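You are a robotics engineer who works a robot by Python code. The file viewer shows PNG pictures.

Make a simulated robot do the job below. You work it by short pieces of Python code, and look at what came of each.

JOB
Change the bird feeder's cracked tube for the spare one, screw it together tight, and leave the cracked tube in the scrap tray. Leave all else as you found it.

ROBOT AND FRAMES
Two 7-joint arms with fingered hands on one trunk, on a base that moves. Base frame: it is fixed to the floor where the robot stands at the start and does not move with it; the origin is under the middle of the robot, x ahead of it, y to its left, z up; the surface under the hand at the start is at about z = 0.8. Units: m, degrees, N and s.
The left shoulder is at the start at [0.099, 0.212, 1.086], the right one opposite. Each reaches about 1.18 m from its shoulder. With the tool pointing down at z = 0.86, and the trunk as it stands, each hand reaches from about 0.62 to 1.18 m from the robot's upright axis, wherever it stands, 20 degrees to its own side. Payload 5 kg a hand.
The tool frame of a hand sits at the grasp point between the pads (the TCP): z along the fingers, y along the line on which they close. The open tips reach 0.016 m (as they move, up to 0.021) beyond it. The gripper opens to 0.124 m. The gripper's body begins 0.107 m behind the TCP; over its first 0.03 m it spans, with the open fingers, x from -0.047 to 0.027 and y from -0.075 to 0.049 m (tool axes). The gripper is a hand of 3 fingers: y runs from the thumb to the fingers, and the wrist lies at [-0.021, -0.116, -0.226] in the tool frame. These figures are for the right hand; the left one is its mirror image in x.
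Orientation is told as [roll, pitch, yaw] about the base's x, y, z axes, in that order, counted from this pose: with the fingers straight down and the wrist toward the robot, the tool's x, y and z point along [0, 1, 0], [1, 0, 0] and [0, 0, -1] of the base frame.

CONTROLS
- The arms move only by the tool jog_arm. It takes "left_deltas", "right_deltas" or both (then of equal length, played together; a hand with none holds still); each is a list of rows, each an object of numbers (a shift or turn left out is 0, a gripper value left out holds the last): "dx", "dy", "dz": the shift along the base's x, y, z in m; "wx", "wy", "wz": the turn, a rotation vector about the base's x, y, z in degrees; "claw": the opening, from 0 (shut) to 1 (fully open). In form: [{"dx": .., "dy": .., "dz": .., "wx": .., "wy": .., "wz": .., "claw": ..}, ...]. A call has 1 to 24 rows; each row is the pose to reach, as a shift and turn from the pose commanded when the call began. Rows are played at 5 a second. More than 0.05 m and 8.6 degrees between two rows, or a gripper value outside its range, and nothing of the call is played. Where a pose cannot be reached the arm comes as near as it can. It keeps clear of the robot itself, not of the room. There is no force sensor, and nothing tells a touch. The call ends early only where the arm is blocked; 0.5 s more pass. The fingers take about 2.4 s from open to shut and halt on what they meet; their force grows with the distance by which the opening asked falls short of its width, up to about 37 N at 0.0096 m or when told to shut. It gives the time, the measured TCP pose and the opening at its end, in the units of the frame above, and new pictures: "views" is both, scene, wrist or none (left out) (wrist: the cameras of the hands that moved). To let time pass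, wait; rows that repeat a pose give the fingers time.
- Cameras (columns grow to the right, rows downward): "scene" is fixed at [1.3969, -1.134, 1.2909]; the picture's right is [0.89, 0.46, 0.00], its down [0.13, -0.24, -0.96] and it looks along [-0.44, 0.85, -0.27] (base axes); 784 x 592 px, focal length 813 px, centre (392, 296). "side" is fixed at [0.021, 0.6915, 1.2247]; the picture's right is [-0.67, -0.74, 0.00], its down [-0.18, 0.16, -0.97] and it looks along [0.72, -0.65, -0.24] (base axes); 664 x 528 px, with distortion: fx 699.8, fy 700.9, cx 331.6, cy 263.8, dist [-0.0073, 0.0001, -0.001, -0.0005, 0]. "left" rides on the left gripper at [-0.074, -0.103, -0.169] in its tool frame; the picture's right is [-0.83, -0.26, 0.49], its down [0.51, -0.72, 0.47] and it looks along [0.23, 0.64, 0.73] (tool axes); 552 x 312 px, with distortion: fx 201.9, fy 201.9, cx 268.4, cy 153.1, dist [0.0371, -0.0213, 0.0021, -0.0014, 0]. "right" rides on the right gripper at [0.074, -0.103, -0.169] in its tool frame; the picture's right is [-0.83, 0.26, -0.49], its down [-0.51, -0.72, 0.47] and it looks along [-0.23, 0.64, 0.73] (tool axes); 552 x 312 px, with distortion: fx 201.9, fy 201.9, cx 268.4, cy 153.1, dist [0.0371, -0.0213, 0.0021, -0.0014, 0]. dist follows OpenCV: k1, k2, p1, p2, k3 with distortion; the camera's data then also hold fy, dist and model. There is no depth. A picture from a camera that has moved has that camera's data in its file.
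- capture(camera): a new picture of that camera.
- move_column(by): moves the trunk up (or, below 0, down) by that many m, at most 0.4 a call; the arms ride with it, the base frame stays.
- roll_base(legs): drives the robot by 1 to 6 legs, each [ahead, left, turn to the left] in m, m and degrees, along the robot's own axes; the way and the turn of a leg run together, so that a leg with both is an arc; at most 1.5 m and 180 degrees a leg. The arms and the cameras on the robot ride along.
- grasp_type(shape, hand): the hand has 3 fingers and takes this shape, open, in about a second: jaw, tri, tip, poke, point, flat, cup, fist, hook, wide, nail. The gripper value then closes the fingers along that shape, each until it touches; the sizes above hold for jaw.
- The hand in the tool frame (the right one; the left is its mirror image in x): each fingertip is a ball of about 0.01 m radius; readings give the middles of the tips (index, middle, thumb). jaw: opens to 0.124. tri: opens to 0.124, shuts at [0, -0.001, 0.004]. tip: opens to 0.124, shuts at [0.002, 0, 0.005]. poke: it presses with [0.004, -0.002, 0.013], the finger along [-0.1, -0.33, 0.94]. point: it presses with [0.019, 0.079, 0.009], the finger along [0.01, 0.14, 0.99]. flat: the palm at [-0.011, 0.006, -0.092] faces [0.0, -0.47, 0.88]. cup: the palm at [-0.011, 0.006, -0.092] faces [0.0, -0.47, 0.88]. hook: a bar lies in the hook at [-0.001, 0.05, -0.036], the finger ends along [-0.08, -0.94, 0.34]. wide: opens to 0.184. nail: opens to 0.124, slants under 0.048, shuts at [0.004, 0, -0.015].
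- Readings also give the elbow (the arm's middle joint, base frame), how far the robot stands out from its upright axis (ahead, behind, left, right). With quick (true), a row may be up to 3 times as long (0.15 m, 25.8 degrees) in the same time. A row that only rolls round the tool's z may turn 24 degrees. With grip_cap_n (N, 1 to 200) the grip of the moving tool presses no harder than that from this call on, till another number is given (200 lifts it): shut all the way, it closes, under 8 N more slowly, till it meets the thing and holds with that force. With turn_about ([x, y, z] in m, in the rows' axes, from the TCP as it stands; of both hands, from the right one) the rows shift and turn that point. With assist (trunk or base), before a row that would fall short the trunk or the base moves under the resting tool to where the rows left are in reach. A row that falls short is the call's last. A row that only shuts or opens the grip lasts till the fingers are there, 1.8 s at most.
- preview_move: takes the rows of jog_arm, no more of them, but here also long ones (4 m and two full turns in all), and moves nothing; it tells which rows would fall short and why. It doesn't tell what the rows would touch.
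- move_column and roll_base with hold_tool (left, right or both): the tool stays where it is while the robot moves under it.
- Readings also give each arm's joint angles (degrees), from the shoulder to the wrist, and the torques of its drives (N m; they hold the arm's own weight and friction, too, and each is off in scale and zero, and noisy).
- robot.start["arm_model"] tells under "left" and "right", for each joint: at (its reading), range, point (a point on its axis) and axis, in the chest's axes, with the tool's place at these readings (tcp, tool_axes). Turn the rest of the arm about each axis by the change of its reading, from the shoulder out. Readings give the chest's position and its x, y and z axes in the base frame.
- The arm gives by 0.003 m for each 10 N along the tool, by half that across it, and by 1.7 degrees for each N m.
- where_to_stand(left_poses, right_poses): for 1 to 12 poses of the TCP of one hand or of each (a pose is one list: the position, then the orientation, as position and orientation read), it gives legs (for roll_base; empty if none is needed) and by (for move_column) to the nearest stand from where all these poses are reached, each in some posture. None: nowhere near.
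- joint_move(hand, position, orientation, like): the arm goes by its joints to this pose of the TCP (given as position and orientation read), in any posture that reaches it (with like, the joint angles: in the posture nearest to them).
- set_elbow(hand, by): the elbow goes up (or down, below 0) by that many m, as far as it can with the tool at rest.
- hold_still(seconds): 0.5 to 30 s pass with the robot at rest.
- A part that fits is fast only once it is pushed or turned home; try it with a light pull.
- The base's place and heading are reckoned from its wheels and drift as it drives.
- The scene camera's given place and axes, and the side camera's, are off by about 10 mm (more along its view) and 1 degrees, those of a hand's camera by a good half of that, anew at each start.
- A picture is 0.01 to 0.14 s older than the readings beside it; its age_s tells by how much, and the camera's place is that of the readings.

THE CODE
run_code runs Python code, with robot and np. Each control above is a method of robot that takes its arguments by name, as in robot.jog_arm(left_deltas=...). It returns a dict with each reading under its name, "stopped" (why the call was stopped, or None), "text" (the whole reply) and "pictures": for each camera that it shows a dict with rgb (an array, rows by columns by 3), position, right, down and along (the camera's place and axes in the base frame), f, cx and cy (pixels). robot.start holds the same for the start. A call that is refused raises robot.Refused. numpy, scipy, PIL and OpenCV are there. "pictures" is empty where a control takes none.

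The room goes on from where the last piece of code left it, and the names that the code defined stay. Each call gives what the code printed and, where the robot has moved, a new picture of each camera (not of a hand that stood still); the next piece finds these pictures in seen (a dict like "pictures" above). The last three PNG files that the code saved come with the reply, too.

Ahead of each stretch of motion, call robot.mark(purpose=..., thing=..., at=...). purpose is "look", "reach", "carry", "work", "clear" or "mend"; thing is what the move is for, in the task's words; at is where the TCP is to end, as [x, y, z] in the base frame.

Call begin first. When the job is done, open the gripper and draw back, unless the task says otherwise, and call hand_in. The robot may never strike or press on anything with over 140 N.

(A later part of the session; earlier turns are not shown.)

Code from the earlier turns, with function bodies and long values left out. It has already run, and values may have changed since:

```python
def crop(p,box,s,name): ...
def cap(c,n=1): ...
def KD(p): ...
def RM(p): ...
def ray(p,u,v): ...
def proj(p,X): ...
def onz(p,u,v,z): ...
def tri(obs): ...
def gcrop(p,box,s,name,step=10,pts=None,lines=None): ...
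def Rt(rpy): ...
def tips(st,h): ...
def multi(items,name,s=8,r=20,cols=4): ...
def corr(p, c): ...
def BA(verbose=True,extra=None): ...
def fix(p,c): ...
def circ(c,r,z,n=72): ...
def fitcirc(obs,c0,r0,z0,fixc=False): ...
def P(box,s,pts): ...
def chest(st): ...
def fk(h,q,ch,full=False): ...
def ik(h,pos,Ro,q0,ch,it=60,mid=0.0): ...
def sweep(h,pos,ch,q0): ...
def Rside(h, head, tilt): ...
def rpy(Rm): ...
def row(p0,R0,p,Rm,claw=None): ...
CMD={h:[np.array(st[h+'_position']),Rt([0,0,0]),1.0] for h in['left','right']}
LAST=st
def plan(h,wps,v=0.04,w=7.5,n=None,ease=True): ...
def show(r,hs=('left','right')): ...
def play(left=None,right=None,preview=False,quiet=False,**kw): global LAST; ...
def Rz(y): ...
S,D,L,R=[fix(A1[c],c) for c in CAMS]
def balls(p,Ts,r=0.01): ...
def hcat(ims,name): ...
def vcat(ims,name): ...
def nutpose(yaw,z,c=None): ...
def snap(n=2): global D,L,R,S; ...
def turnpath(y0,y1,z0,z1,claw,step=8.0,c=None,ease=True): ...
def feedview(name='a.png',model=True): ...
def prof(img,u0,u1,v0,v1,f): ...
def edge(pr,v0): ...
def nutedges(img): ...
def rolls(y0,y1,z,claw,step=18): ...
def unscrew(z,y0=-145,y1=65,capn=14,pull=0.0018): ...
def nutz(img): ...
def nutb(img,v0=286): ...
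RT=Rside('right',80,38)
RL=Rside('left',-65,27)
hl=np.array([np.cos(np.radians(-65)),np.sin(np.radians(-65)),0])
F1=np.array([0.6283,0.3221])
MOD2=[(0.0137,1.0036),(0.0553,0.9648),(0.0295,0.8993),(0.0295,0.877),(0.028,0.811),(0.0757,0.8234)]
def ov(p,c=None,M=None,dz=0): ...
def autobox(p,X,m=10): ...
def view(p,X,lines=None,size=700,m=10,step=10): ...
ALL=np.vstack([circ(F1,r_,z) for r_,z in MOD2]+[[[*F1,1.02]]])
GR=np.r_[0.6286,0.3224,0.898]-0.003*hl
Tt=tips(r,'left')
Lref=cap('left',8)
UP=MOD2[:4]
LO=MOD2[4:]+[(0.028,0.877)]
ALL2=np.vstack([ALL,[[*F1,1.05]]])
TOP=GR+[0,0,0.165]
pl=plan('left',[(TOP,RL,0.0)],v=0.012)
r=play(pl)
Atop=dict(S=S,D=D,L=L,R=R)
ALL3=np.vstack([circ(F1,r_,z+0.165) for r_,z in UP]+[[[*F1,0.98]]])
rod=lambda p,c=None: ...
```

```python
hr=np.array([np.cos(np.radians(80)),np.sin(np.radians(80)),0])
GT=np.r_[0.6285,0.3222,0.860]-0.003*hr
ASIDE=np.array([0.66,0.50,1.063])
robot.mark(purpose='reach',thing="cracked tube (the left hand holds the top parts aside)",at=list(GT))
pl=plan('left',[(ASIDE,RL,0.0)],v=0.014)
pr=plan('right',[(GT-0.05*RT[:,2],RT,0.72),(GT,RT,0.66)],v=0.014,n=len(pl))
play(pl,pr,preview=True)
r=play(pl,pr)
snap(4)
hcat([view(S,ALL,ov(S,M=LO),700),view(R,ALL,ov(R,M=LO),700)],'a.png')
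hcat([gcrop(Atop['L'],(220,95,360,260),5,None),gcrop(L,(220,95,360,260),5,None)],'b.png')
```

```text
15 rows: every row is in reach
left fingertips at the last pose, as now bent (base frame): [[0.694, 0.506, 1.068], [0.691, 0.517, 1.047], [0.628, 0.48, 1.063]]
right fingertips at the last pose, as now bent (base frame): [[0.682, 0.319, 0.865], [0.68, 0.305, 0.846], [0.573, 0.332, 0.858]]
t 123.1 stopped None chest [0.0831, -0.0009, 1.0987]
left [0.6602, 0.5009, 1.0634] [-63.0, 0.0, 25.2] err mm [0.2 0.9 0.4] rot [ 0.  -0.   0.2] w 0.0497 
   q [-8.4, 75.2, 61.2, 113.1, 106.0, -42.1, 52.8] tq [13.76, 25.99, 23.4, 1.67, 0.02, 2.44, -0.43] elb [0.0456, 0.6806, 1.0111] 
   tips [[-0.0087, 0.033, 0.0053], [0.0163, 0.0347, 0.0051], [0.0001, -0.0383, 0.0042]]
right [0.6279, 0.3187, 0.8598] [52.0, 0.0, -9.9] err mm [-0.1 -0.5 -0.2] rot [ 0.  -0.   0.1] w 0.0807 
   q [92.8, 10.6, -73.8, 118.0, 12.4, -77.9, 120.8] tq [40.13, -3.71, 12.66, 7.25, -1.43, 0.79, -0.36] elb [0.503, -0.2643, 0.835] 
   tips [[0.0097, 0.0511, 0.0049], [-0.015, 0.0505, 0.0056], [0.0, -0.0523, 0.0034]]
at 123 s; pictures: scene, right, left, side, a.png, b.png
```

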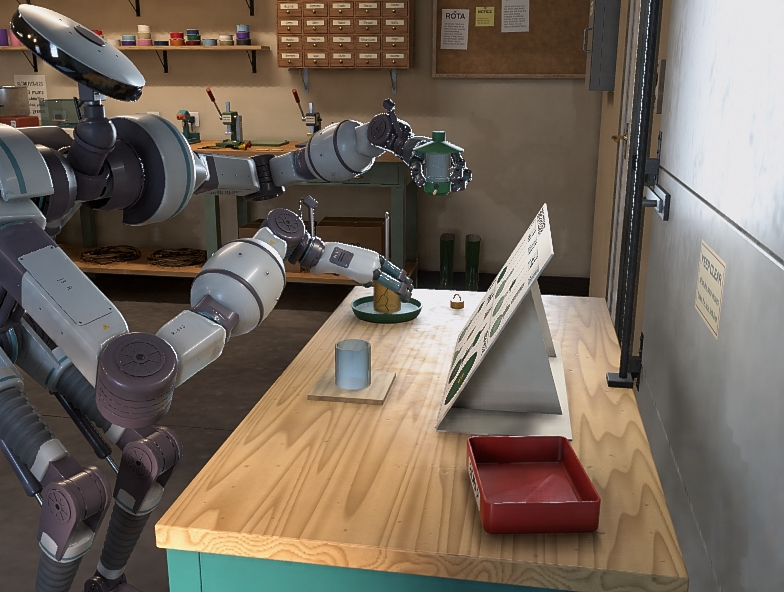

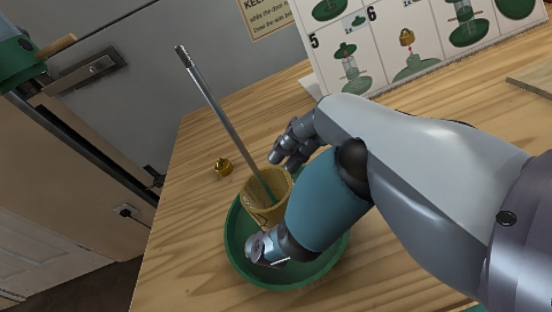

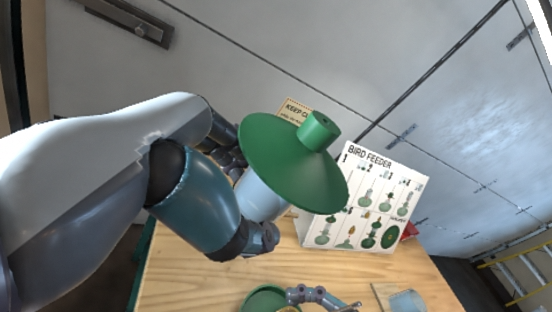

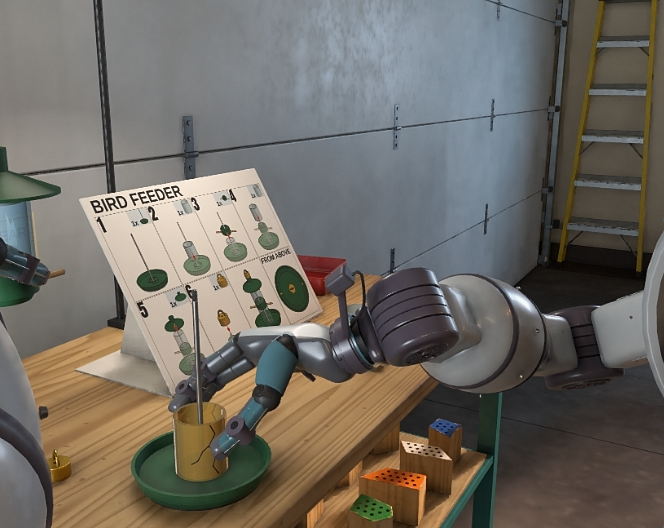

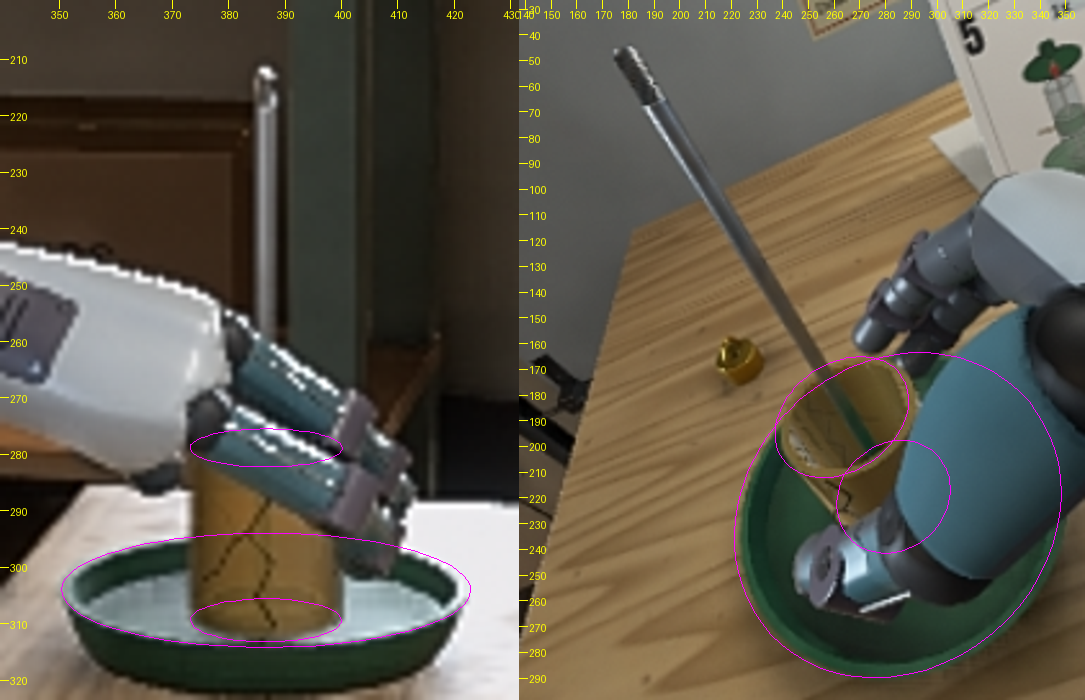

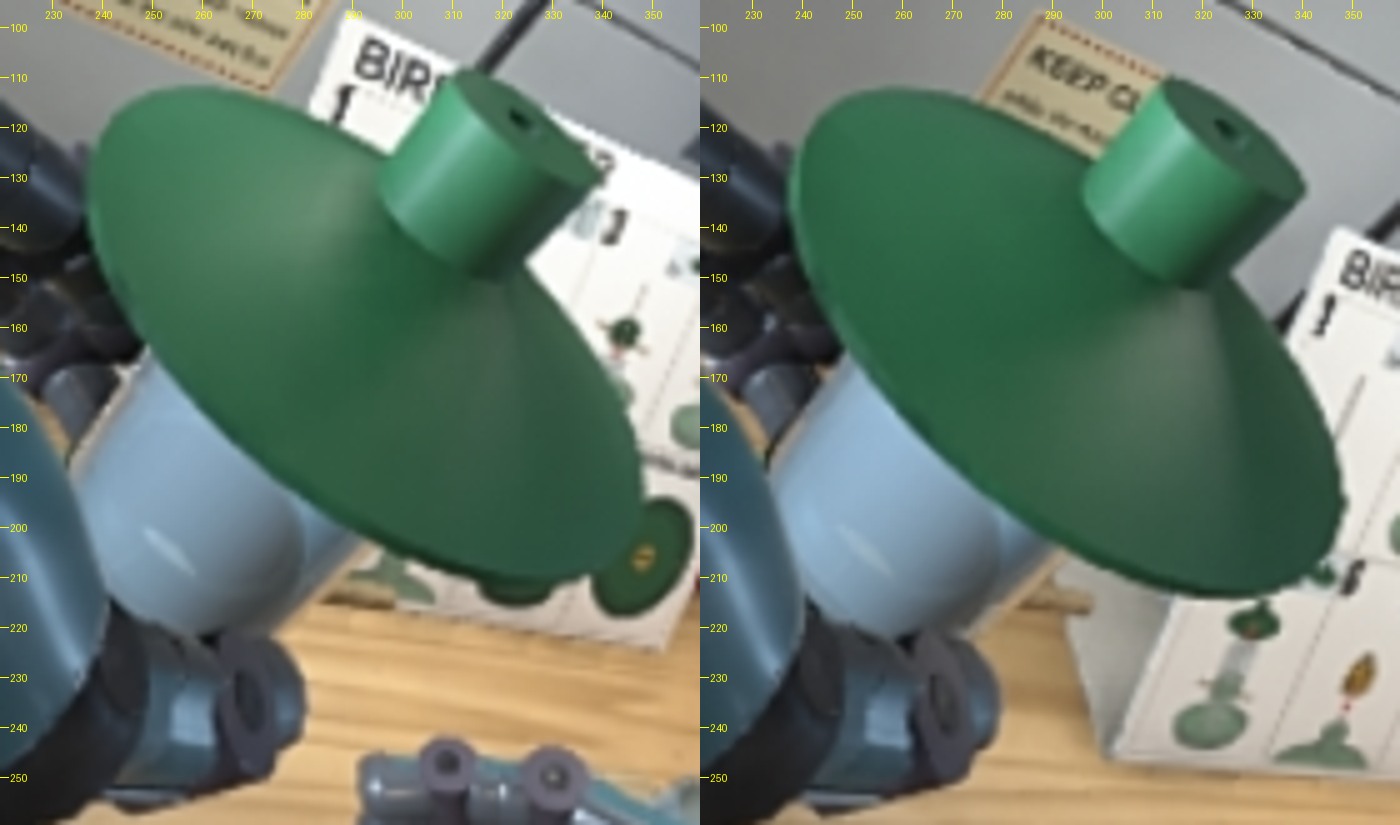

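```python
Aopen=dict(S=S,D=D,L=L,R=R)
robot.mark(purpose='reach',thing="cracked tube",at=list(GT))
r=play(right=[(GT,RT,0.0)],grip_cap_n=12); 
Rtube=fix(cap('right',6),'right'); Dtube=fix(cap('side',6),'side'); sttube=r
robot.mark(purpose='carry',thing="cracked tube, off the rod",at=list(GT+[0,0,0.225]))
pr=plan('right',[(GT+[0,0,0.02],RT,0.0)],v=0.007,ease=False)
r=play(right=pr,quiet=True)
snap(3)
hcat([view(D,ALL,ov(D,M=LO),700),view(R,ALL,ov(R,M=LO),700)],'a.png')
hcat([gcrop(Rtube,(220,140,320,260),6,None),gcrop(R,(220,140,320,260),6,None)],'b.png')
tc=np.array([onz(S,u_,v_,0.842) for u_,v_ in [(467,436),(565,436),(600,501),(485,503)]]); print(tc.round(3),tc.mean(0))
```

```text
t 125.0 stopped None chest [0.0833, -0.0009, 1.0987]
left [0.6602, 0.501, 1.0631] [-62.9, 0.0, 25.1] err mm [0.2 1.  0.1] rot [0.1 0.  0.1] w 0.0497 
   q [-8.4, 75.2, 61.3, 113.1, 105.8, -42.1, 52.9] tq [11.5, 25.39, 22.95, 2.55, -0.14, 2.43, -0.31] elb [0.0456, 0.6806, 1.0111] 
   tips [[-0.0087, 0.033, 0.0053], [0.0163, 0.0347, 0.0051], [0.0001, -0.0383, 0.0042]]
right [0.6261, 0.319, 0.8614] [52.0, 0.0, -9.8] err mm [-1.9 -0.2  1.4] rot [ 0.  -0.   0.2] w 0.0509 
   q [92.8, 10.5, -73.8, 118.0, 12.4, -77.9, 120.8] tq [39.98, -3.54, 12.02, 6.08, -1.07, 0.62, -0.46] elb [0.505, -0.2654, 0.8323] 
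   tips [[0.0093, 0.0329, 0.005], [-0.0143, 0.0319, 0.0038], [-0.0003, -0.038, 0.0035]]
[[ 1.035 -0.226  0.842]
 [ 1.146 -0.167  0.842]
 [ 1.226 -0.31   0.842]
 [ 1.116 -0.373  0.842]] [ 1.13087932 -0.26900926  0.842     ]
at 126 s; pictures: scene, right, side, a.png, b.png
```

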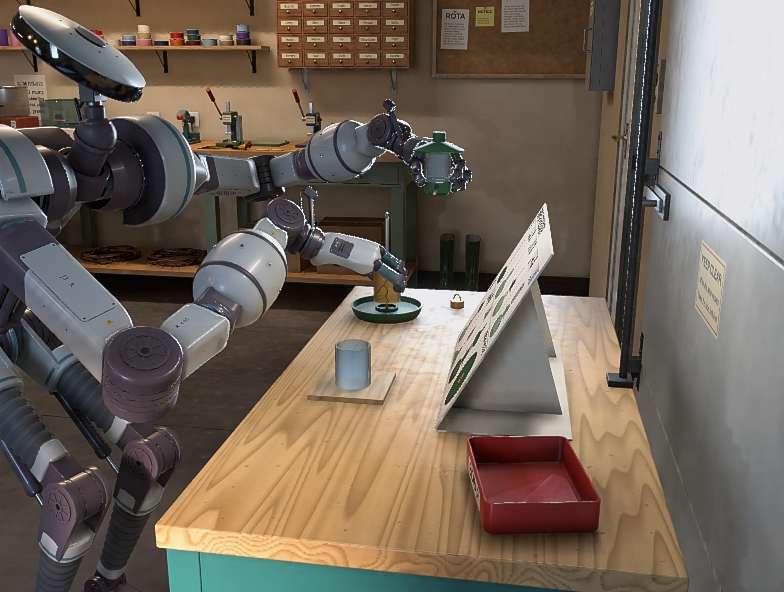

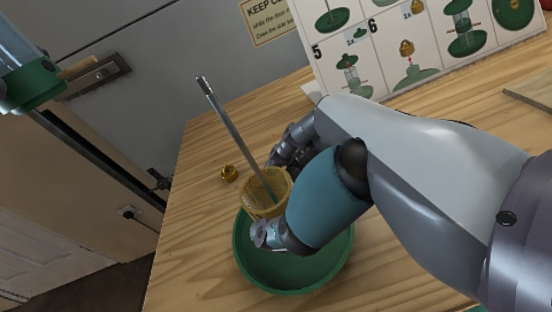

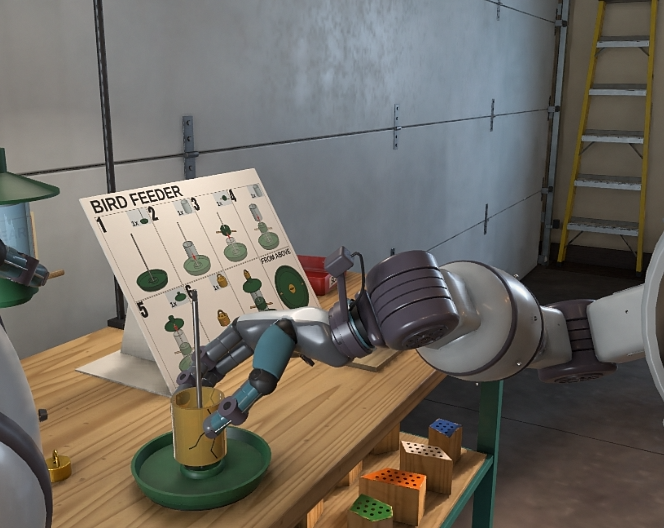

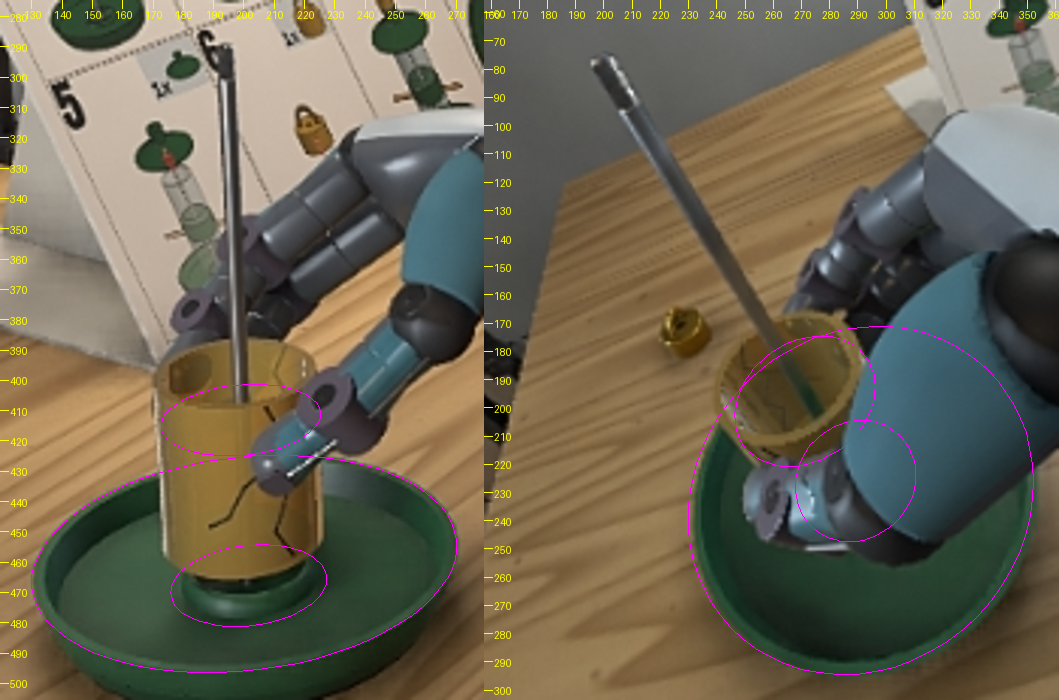

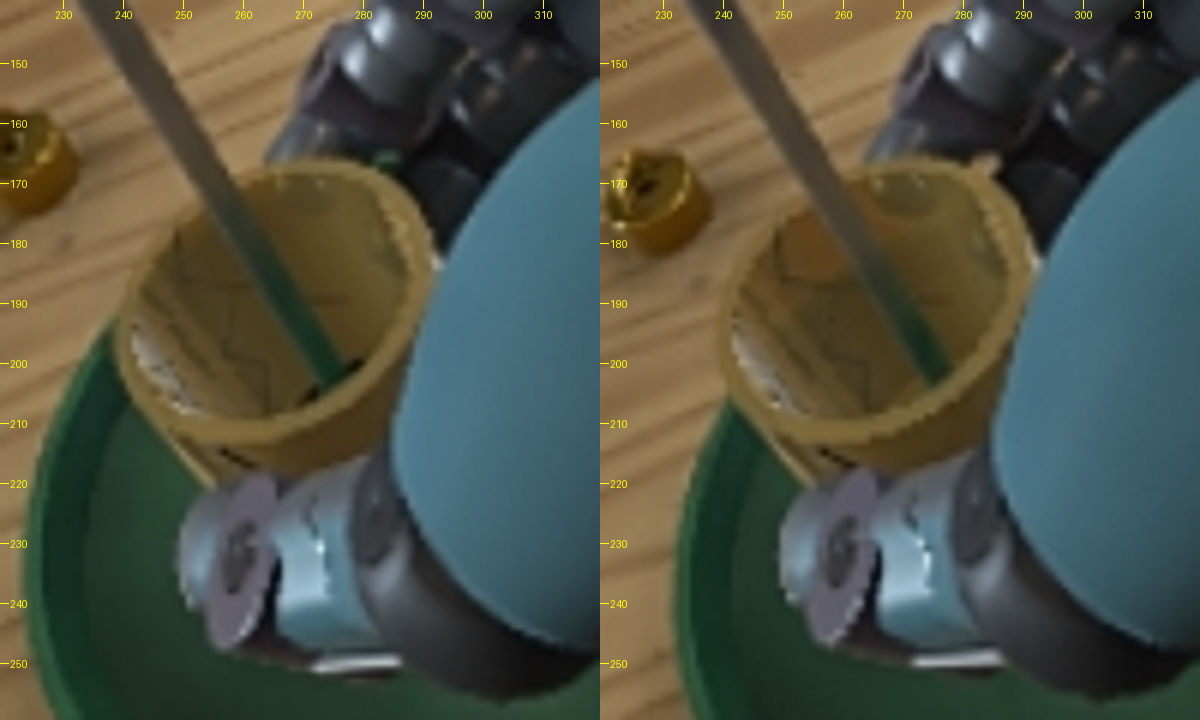

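```python
TR=np.array([1.131,-0.269]); RS=Rside('right',30,38); hs=np.array([np.cos(np.radians(30)),np.sin(np.radians(30)),0])
GS=np.r_[TR,0.853]-0.006*hs
pr=plan('right',[(GT+[0,0,0.19],RT,0.0),(GT+[0,0,0.228],RT,0.0),([0.655,0.25,1.10],Rside('right',76,38),0.0),([0.80,-0.08,1.06],Rside('right',58,38),0.0),([0.98,-0.27,1.0],Rside('right',38,38),0.0),(GS+[-0.005,-0.003,0.09],RS,0.0),(GS+[0,0,0.055],RS,0.0)],v=0.033)
play(right=pr,preview=True)
q=LAST['right_joint angles']
for x in pr[::3]+pr[-1:]+[(GS,RS)]:
    q,e,a=ik('right',x[0],x[1],q,chest(LAST)); pts=fk('right',q,chest(LAST),True)[2]
    print(x[0].round(3),q.round(0),round(e,4),'elb',pts[3].round(2),'wr',pts[5].round(2),'cam',(x[0]+x[1]@[0.074,-0.103,-0.169]).round(2))
print(np.array([x[0] for x in pr[4:12]]).round(3))
```

```text
36 rows: every row is in reach
right fingertips at the last pose, as now bent (base frame): [[1.15, -0.296, 0.913], [1.137, -0.303, 0.894], [1.109, -0.239, 0.907]]
[0.628 0.319 0.894] [ 95.  10. -72. 119.  15. -81. 121.] 0.0 elb [ 0.52 -0.26  0.85] wr [0.48 0.15 1.02] cam [0.51 0.25 1.06]
[0.628 0.319 0.99 ] [102.   7. -66. 119.  24. -87. 119.] 0.0001 elb [ 0.54 -0.23  0.9 ] wr [0.48 0.15 1.11] cam [0.51 0.25 1.15]
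[0.628 0.319 1.087] [109.   3. -59. 117.  31. -93. 117.] 0.0001 elb [ 0.56 -0.21  0.96] wr [0.48 0.15 1.21] cam [0.51 0.25 1.25]
[0.662 0.233 1.1  ] [109.  11. -55. 122.  34. -95. 116.] 0.0001 elb [ 0.56 -0.28  0.96] wr [0.5  0.08 1.22] cam [0.54 0.17 1.26]
[0.697 0.142 1.094] [106.  21. -50. 125.  36. -94. 114.] 0.0001 elb [ 0.54 -0.35  0.95] wr [0.52 0.   1.22] cam [0.57 0.09 1.26]
[0.733 0.052 1.083] [103.  30. -46. 126.  38. -91. 112.] 0.0001 elb [ 0.5  -0.43  0.94] wr [ 0.55 -0.07  1.2 ] cam [0.6  0.01 1.25]
[ 0.773 -0.034  1.069] [ 99.  38. -43. 124.  39. -86. 109.] 0.0 elb [ 0.46 -0.48  0.93] wr [ 0.58 -0.14  1.19] cam [ 0.64 -0.06  1.23]
[ 0.822 -0.114  1.053] [ 97.  43. -40. 120.  38. -82. 107.] 0.0001 elb [ 0.43 -0.52  0.93] wr [ 0.62 -0.2   1.18] cam [ 0.69 -0.13  1.22]
[ 0.882 -0.201  1.034] [ 95.  46. -39. 112.  36. -77. 105.] 0.0001 elb [ 0.41 -0.54  0.93] wr [ 0.67 -0.26  1.16] cam [ 0.75 -0.2   1.2 ]
[ 0.952 -0.262  1.01 ] [ 95.  45. -39. 101.  32. -73. 105.] 0.0001 elb [ 0.42 -0.53  0.92] wr [ 0.73 -0.3   1.13] cam [ 0.82 -0.24  1.17]
[ 1.042 -0.273  0.983] [ 99.  37. -42.  86.  25. -69. 105.] 0.0001 elb [ 0.46 -0.48  0.92] wr [ 0.82 -0.29  1.1 ] cam [ 0.91 -0.24  1.15]
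[ 1.122 -0.275  0.941] [102.  29. -44.  68.  18. -62. 106.] 0.0 elb [ 0.5  -0.42  0.93] wr [ 0.9  -0.27  1.06] cam [ 0.99 -0.23  1.1 ]
[ 1.126 -0.272  0.908] [100.  28. -45.  67.  17. -59. 107.] 0.0 elb [ 0.5  -0.41  0.92] wr [ 0.9  -0.27  1.03] cam [ 1.   -0.23  1.07]
[ 1.126 -0.272  0.853] [ 97.  28. -45.  66.  14. -56. 110.] 0.0 elb [ 0.49 -0.41  0.89] wr [ 0.9  -0.27  0.98] cam [ 1.   -0.23  1.02]
[[0.628 0.319 1.022]
 [0.628 0.319 1.055]
 [0.628 0.319 1.087]
 [0.635 0.301 1.095]
 [0.65  0.264 1.1  ]
 [0.662 0.233 1.1  ]
 [0.674 0.203 1.099]
 [0.685 0.172 1.097]]
at 126 s; pictures: scene, side
```

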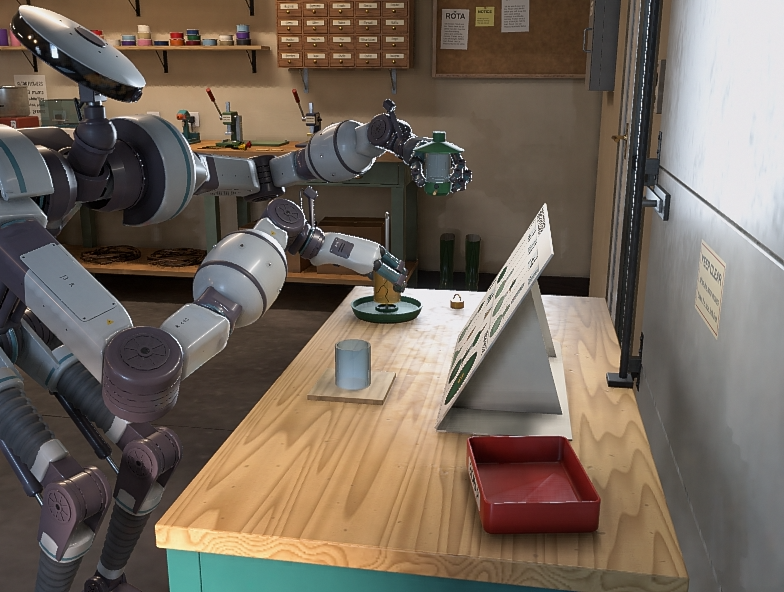

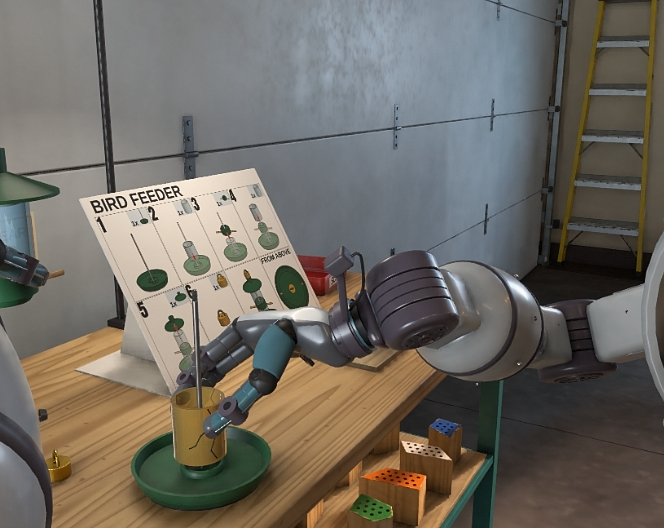

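```python
robot.mark(purpose='carry',thing="cracked tube, to the scrap tray",at=list(GS))
r=play(right=plan('right',[(GT+[0,0,0.228],RT,0.0)],v=0.03),quiet=True)
pr=plan('right',[([0.655,0.25,1.095],Rside('right',76,38),0.0),([0.80,-0.08,1.06],Rside('right',58,38),0.0),([0.98,-0.27,1.0],Rside('right',38,38),0.0),(GS+[-0.008,-0.003,0.085],RS,0.0),(GS+[0,0,0.05],RS,0.0)],v=0.043)
print(len(pr))
r=play(right=pr)
snap(4)
TC=np.r_[tc,tc[:1]]
hcat([gcrop(S,(430,330,630,550),3.5,None,20,lines=[proj(S,TC)]),gcrop(R,(180,100,400,312),3.6,None,20,lines=[proj(R,TC),proj(R,circ(TR,0.028,0.803))])],'a.png')
gcrop(D,(110,270,290,520),4,'b.png',lines=ov(D,M=LO[:2]))
```

```text
23
t 133.2 stopped None chest [0.0843, 0.0002, 1.098]
left [0.6605, 0.501, 1.063] [-62.9, 0.1, 25.2] err mm [0.5 1.  0. ] rot [0.  0.1 0.2] w 0.0501 
   q [-8.3, 75.2, 61.3, 113.2, 105.8, -42.2, 53.0] tq [12.39, 27.54, 23.77, 2.11, 0.07, 2.74, -0.32] elb [0.0458, 0.6817, 1.0091] 
   tips [[-0.0082, 0.0319, 0.0045], [0.0154, 0.034, 0.0046], [0.0001, -0.0383, 0.0042]]
right [1.1237, -0.2726, 0.9031] [52.0, -0.2, -60.2] err mm [-2.1 -0.6  0.1] rot [-0.2 -0.1 -0.2] w 0.0494 
   q [100.8, 29.3, -48.0, 67.4, 17.4, -58.7, 109.9] tq [56.02, 6.82, 11.66, 7.91, -0.78, 0.82, -0.16] elb [0.4967, -0.4218, 0.9223] 
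   tips [[0.0081, 0.0333, 0.0051], [-0.015, 0.033, 0.0051], [0.0003, -0.037, 0.0031]]
at 133 s; pictures: scene, right, side, a.png, b.png
```

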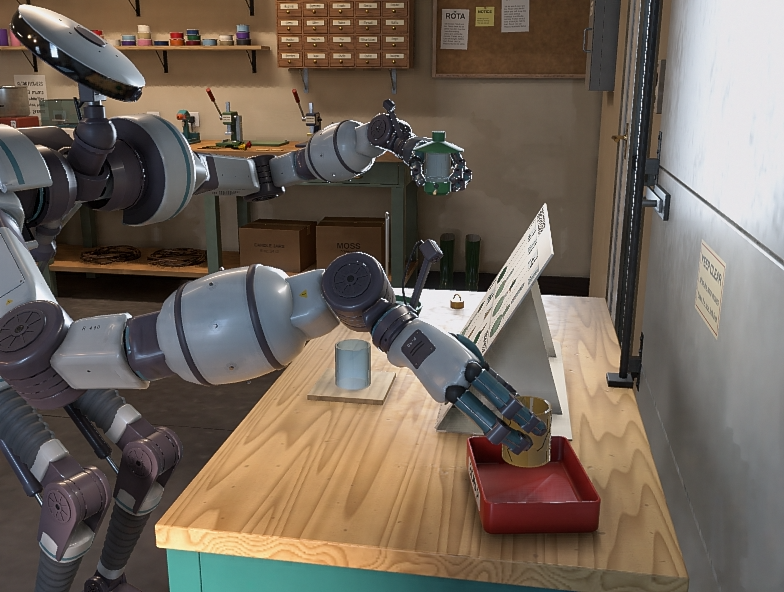

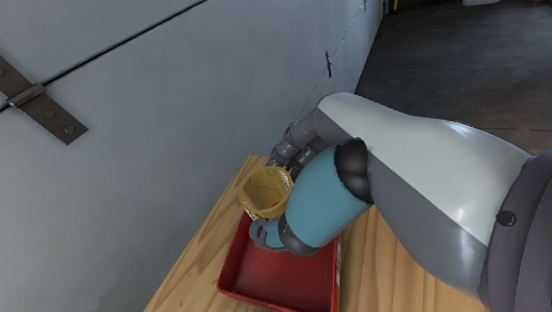

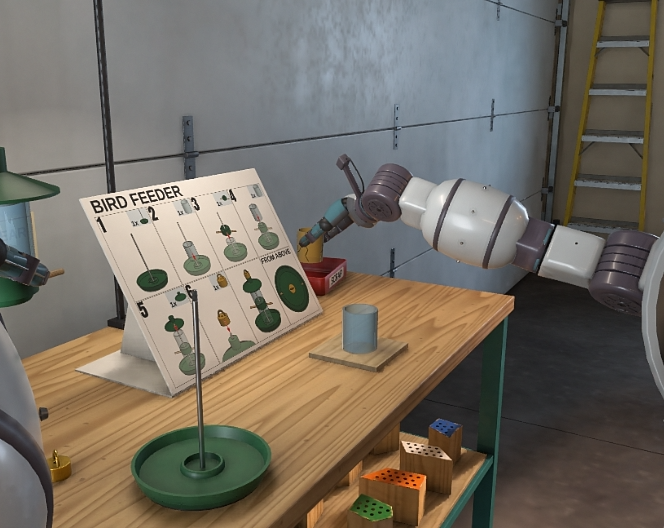

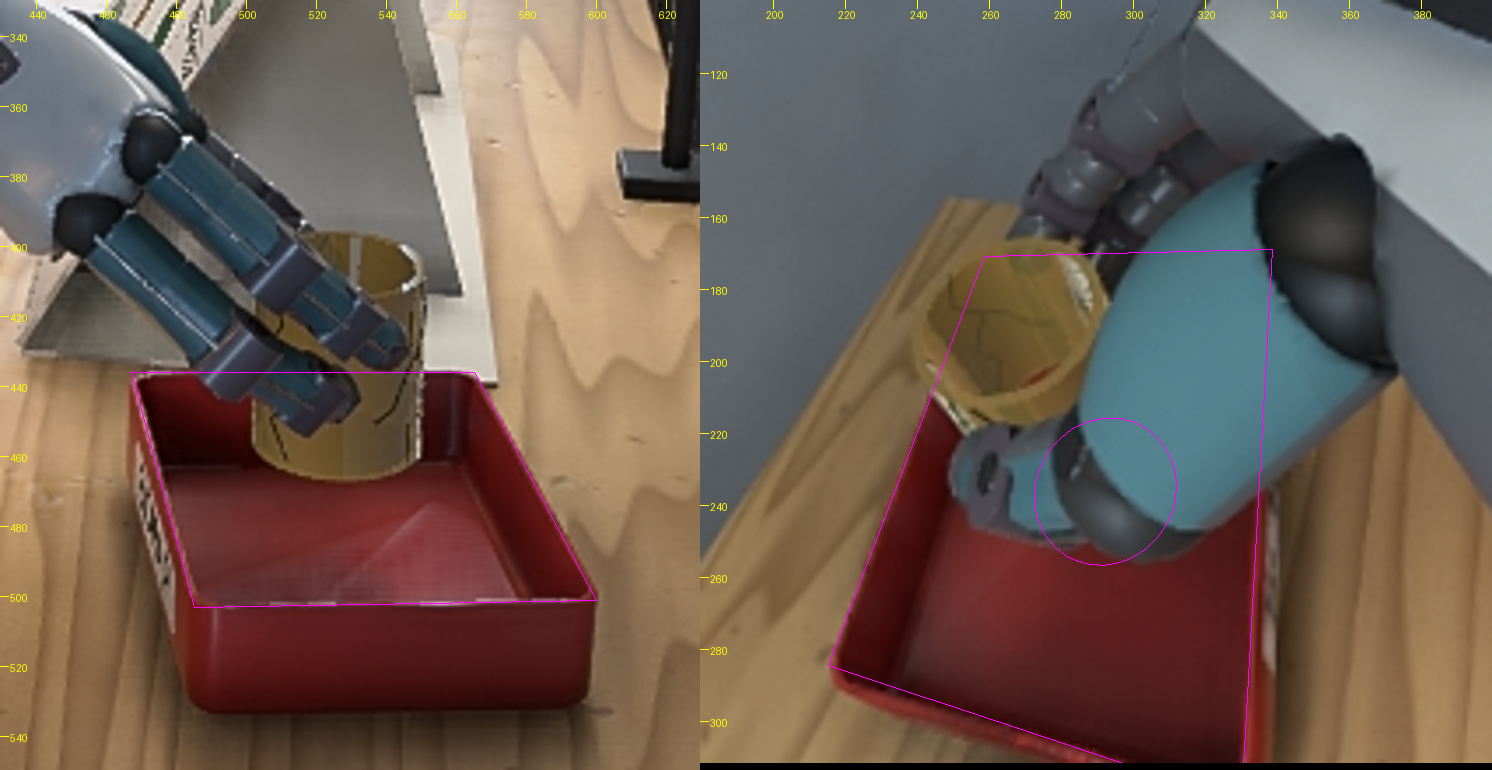

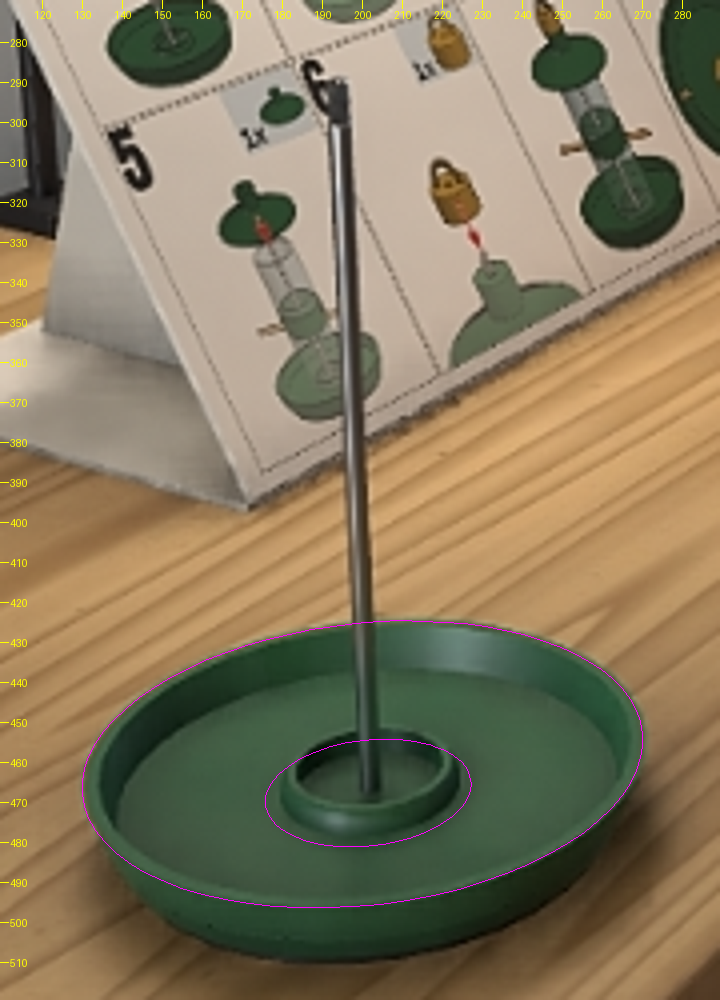

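```python
robot.mark(purpose='carry',thing="cracked tube, into the scrap tray",at=list(GS))
r=play(right=plan('right',[(GS+[0,0,0.0005],RS,0.0)],v=0.012),quiet=True); show(r,['right'])
robot.mark(purpose='clear',thing="cracked tube",at=list(GS+[-0.06,-0.03,0.075]))
r=play(right=[(CMD['right'][0],RS,0.62)],quiet=True)
SP=np.array([0.7724,-0.0666]); RP=Rside('right',65,38); hp=np.array([np.cos(np.radians(65)),np.sin(np.radians(65)),0])
GP=np.r_[SP,0.8585]-0.003*hp
r=play(right=plan('right',[(GS-0.03*RS[:,2]+[0,0,0.012],RS,0.62)],v=0.02,ease=False),quiet=True)
robot.mark(purpose='reach',thing="spare tube",at=list(GP))
pr=plan('right',[(GS+[-0.075,-0.035,0.085],RS,0.66),([0.86,-0.25,0.965],Rside('right',50,38),0.72),(GP-0.11*RP[:,2],RP,0.72),(GP-0.06*RP[:,2],RP,0.72)],v=0.04)
r=play(right=pr)
snap(4)
SM=[(0.0282,0.8755),(0.0282,0.809)]; SA=np.vstack([circ(SP,0.05,0.80),circ(SP,0.05,0.9)])
hcat([view(R,SA,ov(R,SP,SM),520),view(D,SA,ov(D,SP,SM),520),view(S,SA,ov(S,SP,SM),520)],'a.png')
```

```text
t 134.9 stopped None chest [0.0841, 0.0003, 1.0979]
right [1.124, -0.2703, 0.8546] [52.0, -0.2, -60.2] err mm [-1.8  1.7  1.1] rot [-0.2 -0.1 -0.2] w 0.0491 
   q [98.1, 28.9, -48.8, 66.0, 15.1, -55.3, 112.2] tq [54.92, 6.28, 11.18, 9.13, -0.67, 0.82, -0.38] elb [0.4914, -0.4215, 0.906] 
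   tips [[0.0081, 0.0333, 0.0051], [-0.015, 0.033, 0.0051], [-0.0003, -0.0372, 0.0028]]
t 140.8 stopped None chest [0.0838, 0.0001, 1.0982]
left [0.66, 0.5009, 1.0635] [-62.9, 0.0, 25.1] err mm [0.  0.9 0.5] rot [0.1 0.  0.1] w 0.0501 
   q [-8.3, 75.2, 61.3, 113.1, 105.8, -42.2, 52.9] tq [12.19, 25.06, 22.68, 1.04, 0.08, 2.56, -0.42] elb [0.0458, 0.6817, 1.0091] 
   tips [[-0.0082, 0.0319, 0.0045], [0.0154, 0.034, 0.0046], [0.0001, -0.0383, 0.0042]]
right [0.7504, -0.1111, 0.8951] [52.0, -0.2, -25.0] err mm [-0.8  1.1 -0.3] rot [-0.1 -0.2  0. ] w 0.0883 
   q [80.3, 54.3, -45.4, 127.6, 33.3, -60.7, 108.1] tq [33.68, 14.26, 13.4, 3.65, -0.78, 0.89, -0.32] elb [0.3241, -0.5837, 0.8894] 
   tips [[0.0084, 0.0546, 0.0053], [-0.0163, 0.0535, 0.005], [-0.0006, -0.0544, 0.0044]]
at 141 s; pictures: scene, right, side, a.png
```

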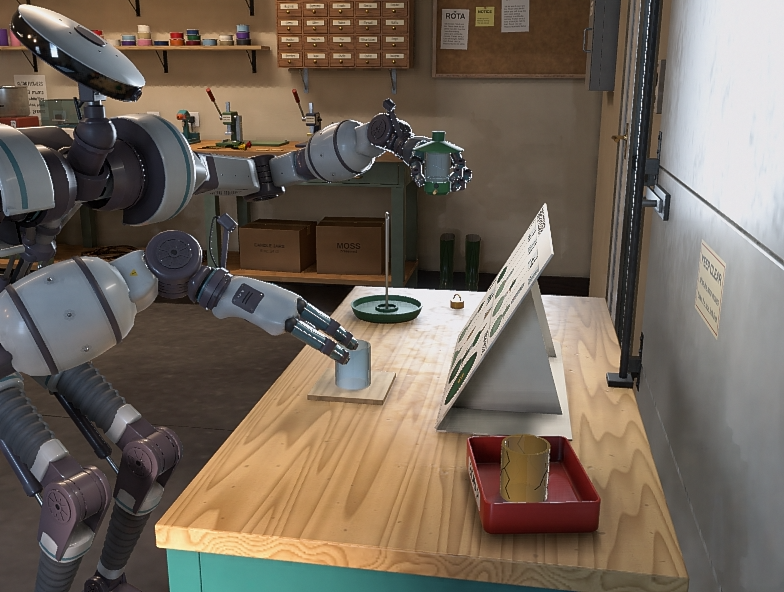

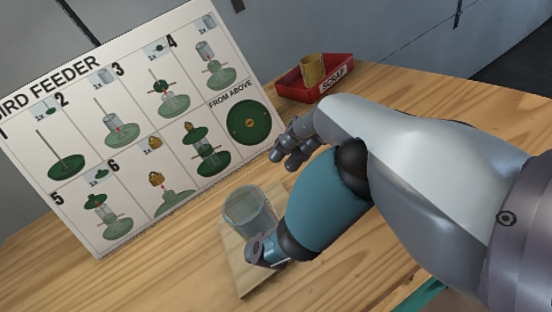

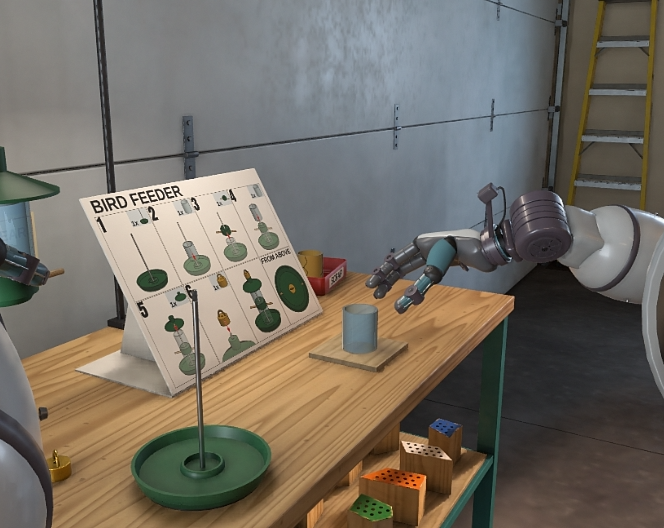

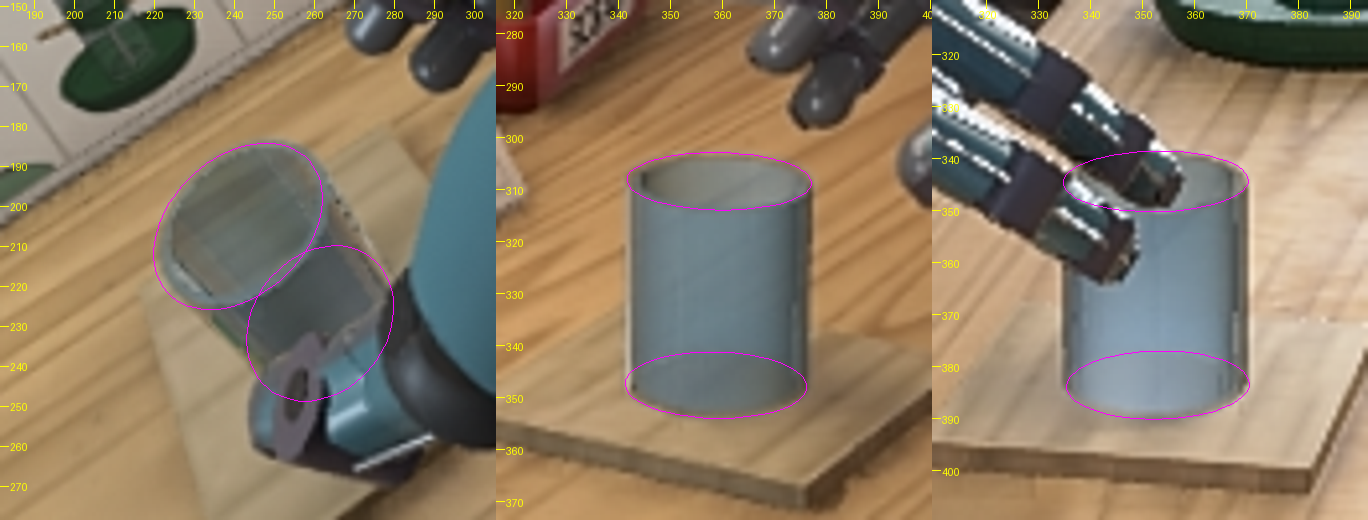

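```python
gcrop(R,(0,0,290,270),4,'c.png',0)
GP=np.r_[SP,0.8585]-0.003*hp+0.001*RP[:,1]
r=play(right=plan('right',[(GP,RP,0.6)],v=0.018)+[(GP,RP,0.0)]); 
Rsp=fix(cap('right',6),'right'); stsp=r
GT2=np.r_[0.6285,0.3222,0.860]-0.003*hr+0.001*RT[:,1]
robot.mark(purpose='carry',thing="spare tube, over the feeder's rod",at=list(GT2+[0,0,0.222]))
pr=plan('right',[(GP+[0,0,0.035],RP,0.0),([0.745,0.02,1.0],Rside('right',69,38),0.0),([0.675,0.20,1.09],Rside('right',76,38),0.0),(GT2+[0,0,0.228],RT,0.0)],v=0.036)
print(len(pr)); print(np.array([x[0] for x in pr[-7:]]).round(3))
r=play(right=pr)
snap(4)
hcat([gcrop(Rtube,(220,140,320,260),5,None),gcrop(Rsp,(220,140,320,260),5,None),gcrop(R,(220,140,320,260),5,None)],'b.png')
SA=np.vstack([circ(F1,0.05,1.0),circ(F1,0.05,1.12)]); TM=[(0.0282,0.811+0.228),(0.0282,0.877+0.228)]
hcat([view(D,SA,ov(D,F1,TM),700),view(S,SA,ov(S,F1,TM),700)],'a.png')
```

```text
t 143.7 stopped None chest [0.0839, 0.0002, 1.0982]
left [0.6601, 0.5011, 1.0633] [-63.0, 0.0, 25.2] err mm [0.1 1.1 0.3] rot [ 0.  -0.   0.2] w 0.0502 
   q [-8.3, 75.1, 61.3, 113.1, 105.8, -42.2, 52.9] tq [11.35, 25.65, 24.29, 1.97, 0.18, 2.5, -0.33] elb [0.0458, 0.6817, 1.0091] 
   tips [[-0.0082, 0.0319, 0.0045], [0.0157, 0.0344, 0.0055], [0.0001, -0.0383, 0.0042]]
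right [0.7703, -0.0704, 0.8591] [52.0, -0.2, -25.0] err mm [-1.7 -0.7  0.6] rot [-0.1 -0.2  0. ] w 0.0501 
   q [79.1, 47.5, -47.8, 123.8, 27.1, -61.4, 108.0] tq [35.08, 12.58, 12.22, 4.66, -0.86, 0.98, -0.37] elb [0.3494, -0.5445, 0.8534] 
   tips [[0.0087, 0.0328, 0.0053], [-0.0163, 0.0342, 0.0046], [0.0003, -0.0382, 0.0034]]
17
[[0.689 0.164 1.085]
 [0.677 0.194 1.09 ]
 [0.666 0.224 1.09 ]
 [0.654 0.255 1.09 ]
 [0.641 0.287 1.089]
 [0.633 0.309 1.088]
 [0.629 0.319 1.088]]
t 147.5 stopped None chest [0.0844, -0.0012, 1.099]
left [0.6603, 0.5011, 1.0632] [-62.9, 0.0, 25.2] err mm [0.3 1.1 0.2] rot [0.1 0.  0.2] w 0.0502 
   q [-8.3, 75.2, 61.5, 113.1, 105.8, -42.3, 53.0] tq [11.98, 24.93, 23.23, 1.97, 0.2, 2.74, -0.41] elb [0.0486, 0.6812, 1.0055] 
   tips [[-0.0082, 0.0319, 0.0045], [0.0157, 0.0344, 0.0055], [-0.0005, -0.038, 0.0025]]
right [0.6293, 0.3183, 1.0903] [52.1, 0.1, -9.9] err mm [ 0.3 -0.8  2.3] rot [0.1 0.1 0.1] w 0.0477 
   q [110.5, 3.8, -59.6, 117.3, 32.1, -92.5, 118.2] tq [43.47, -1.5, 13.1, 1.39, -1.44, 0.85, -0.22] elb [0.5669, -0.2131, 0.9716] 
   tips [[0.0086, 0.0323, 0.0051], [-0.0163, 0.0335, 0.0044], [0.0009, -0.0386, 0.0046]]
at 148 s; pictures: scene, right, side, c.png, b.png, a.png
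```

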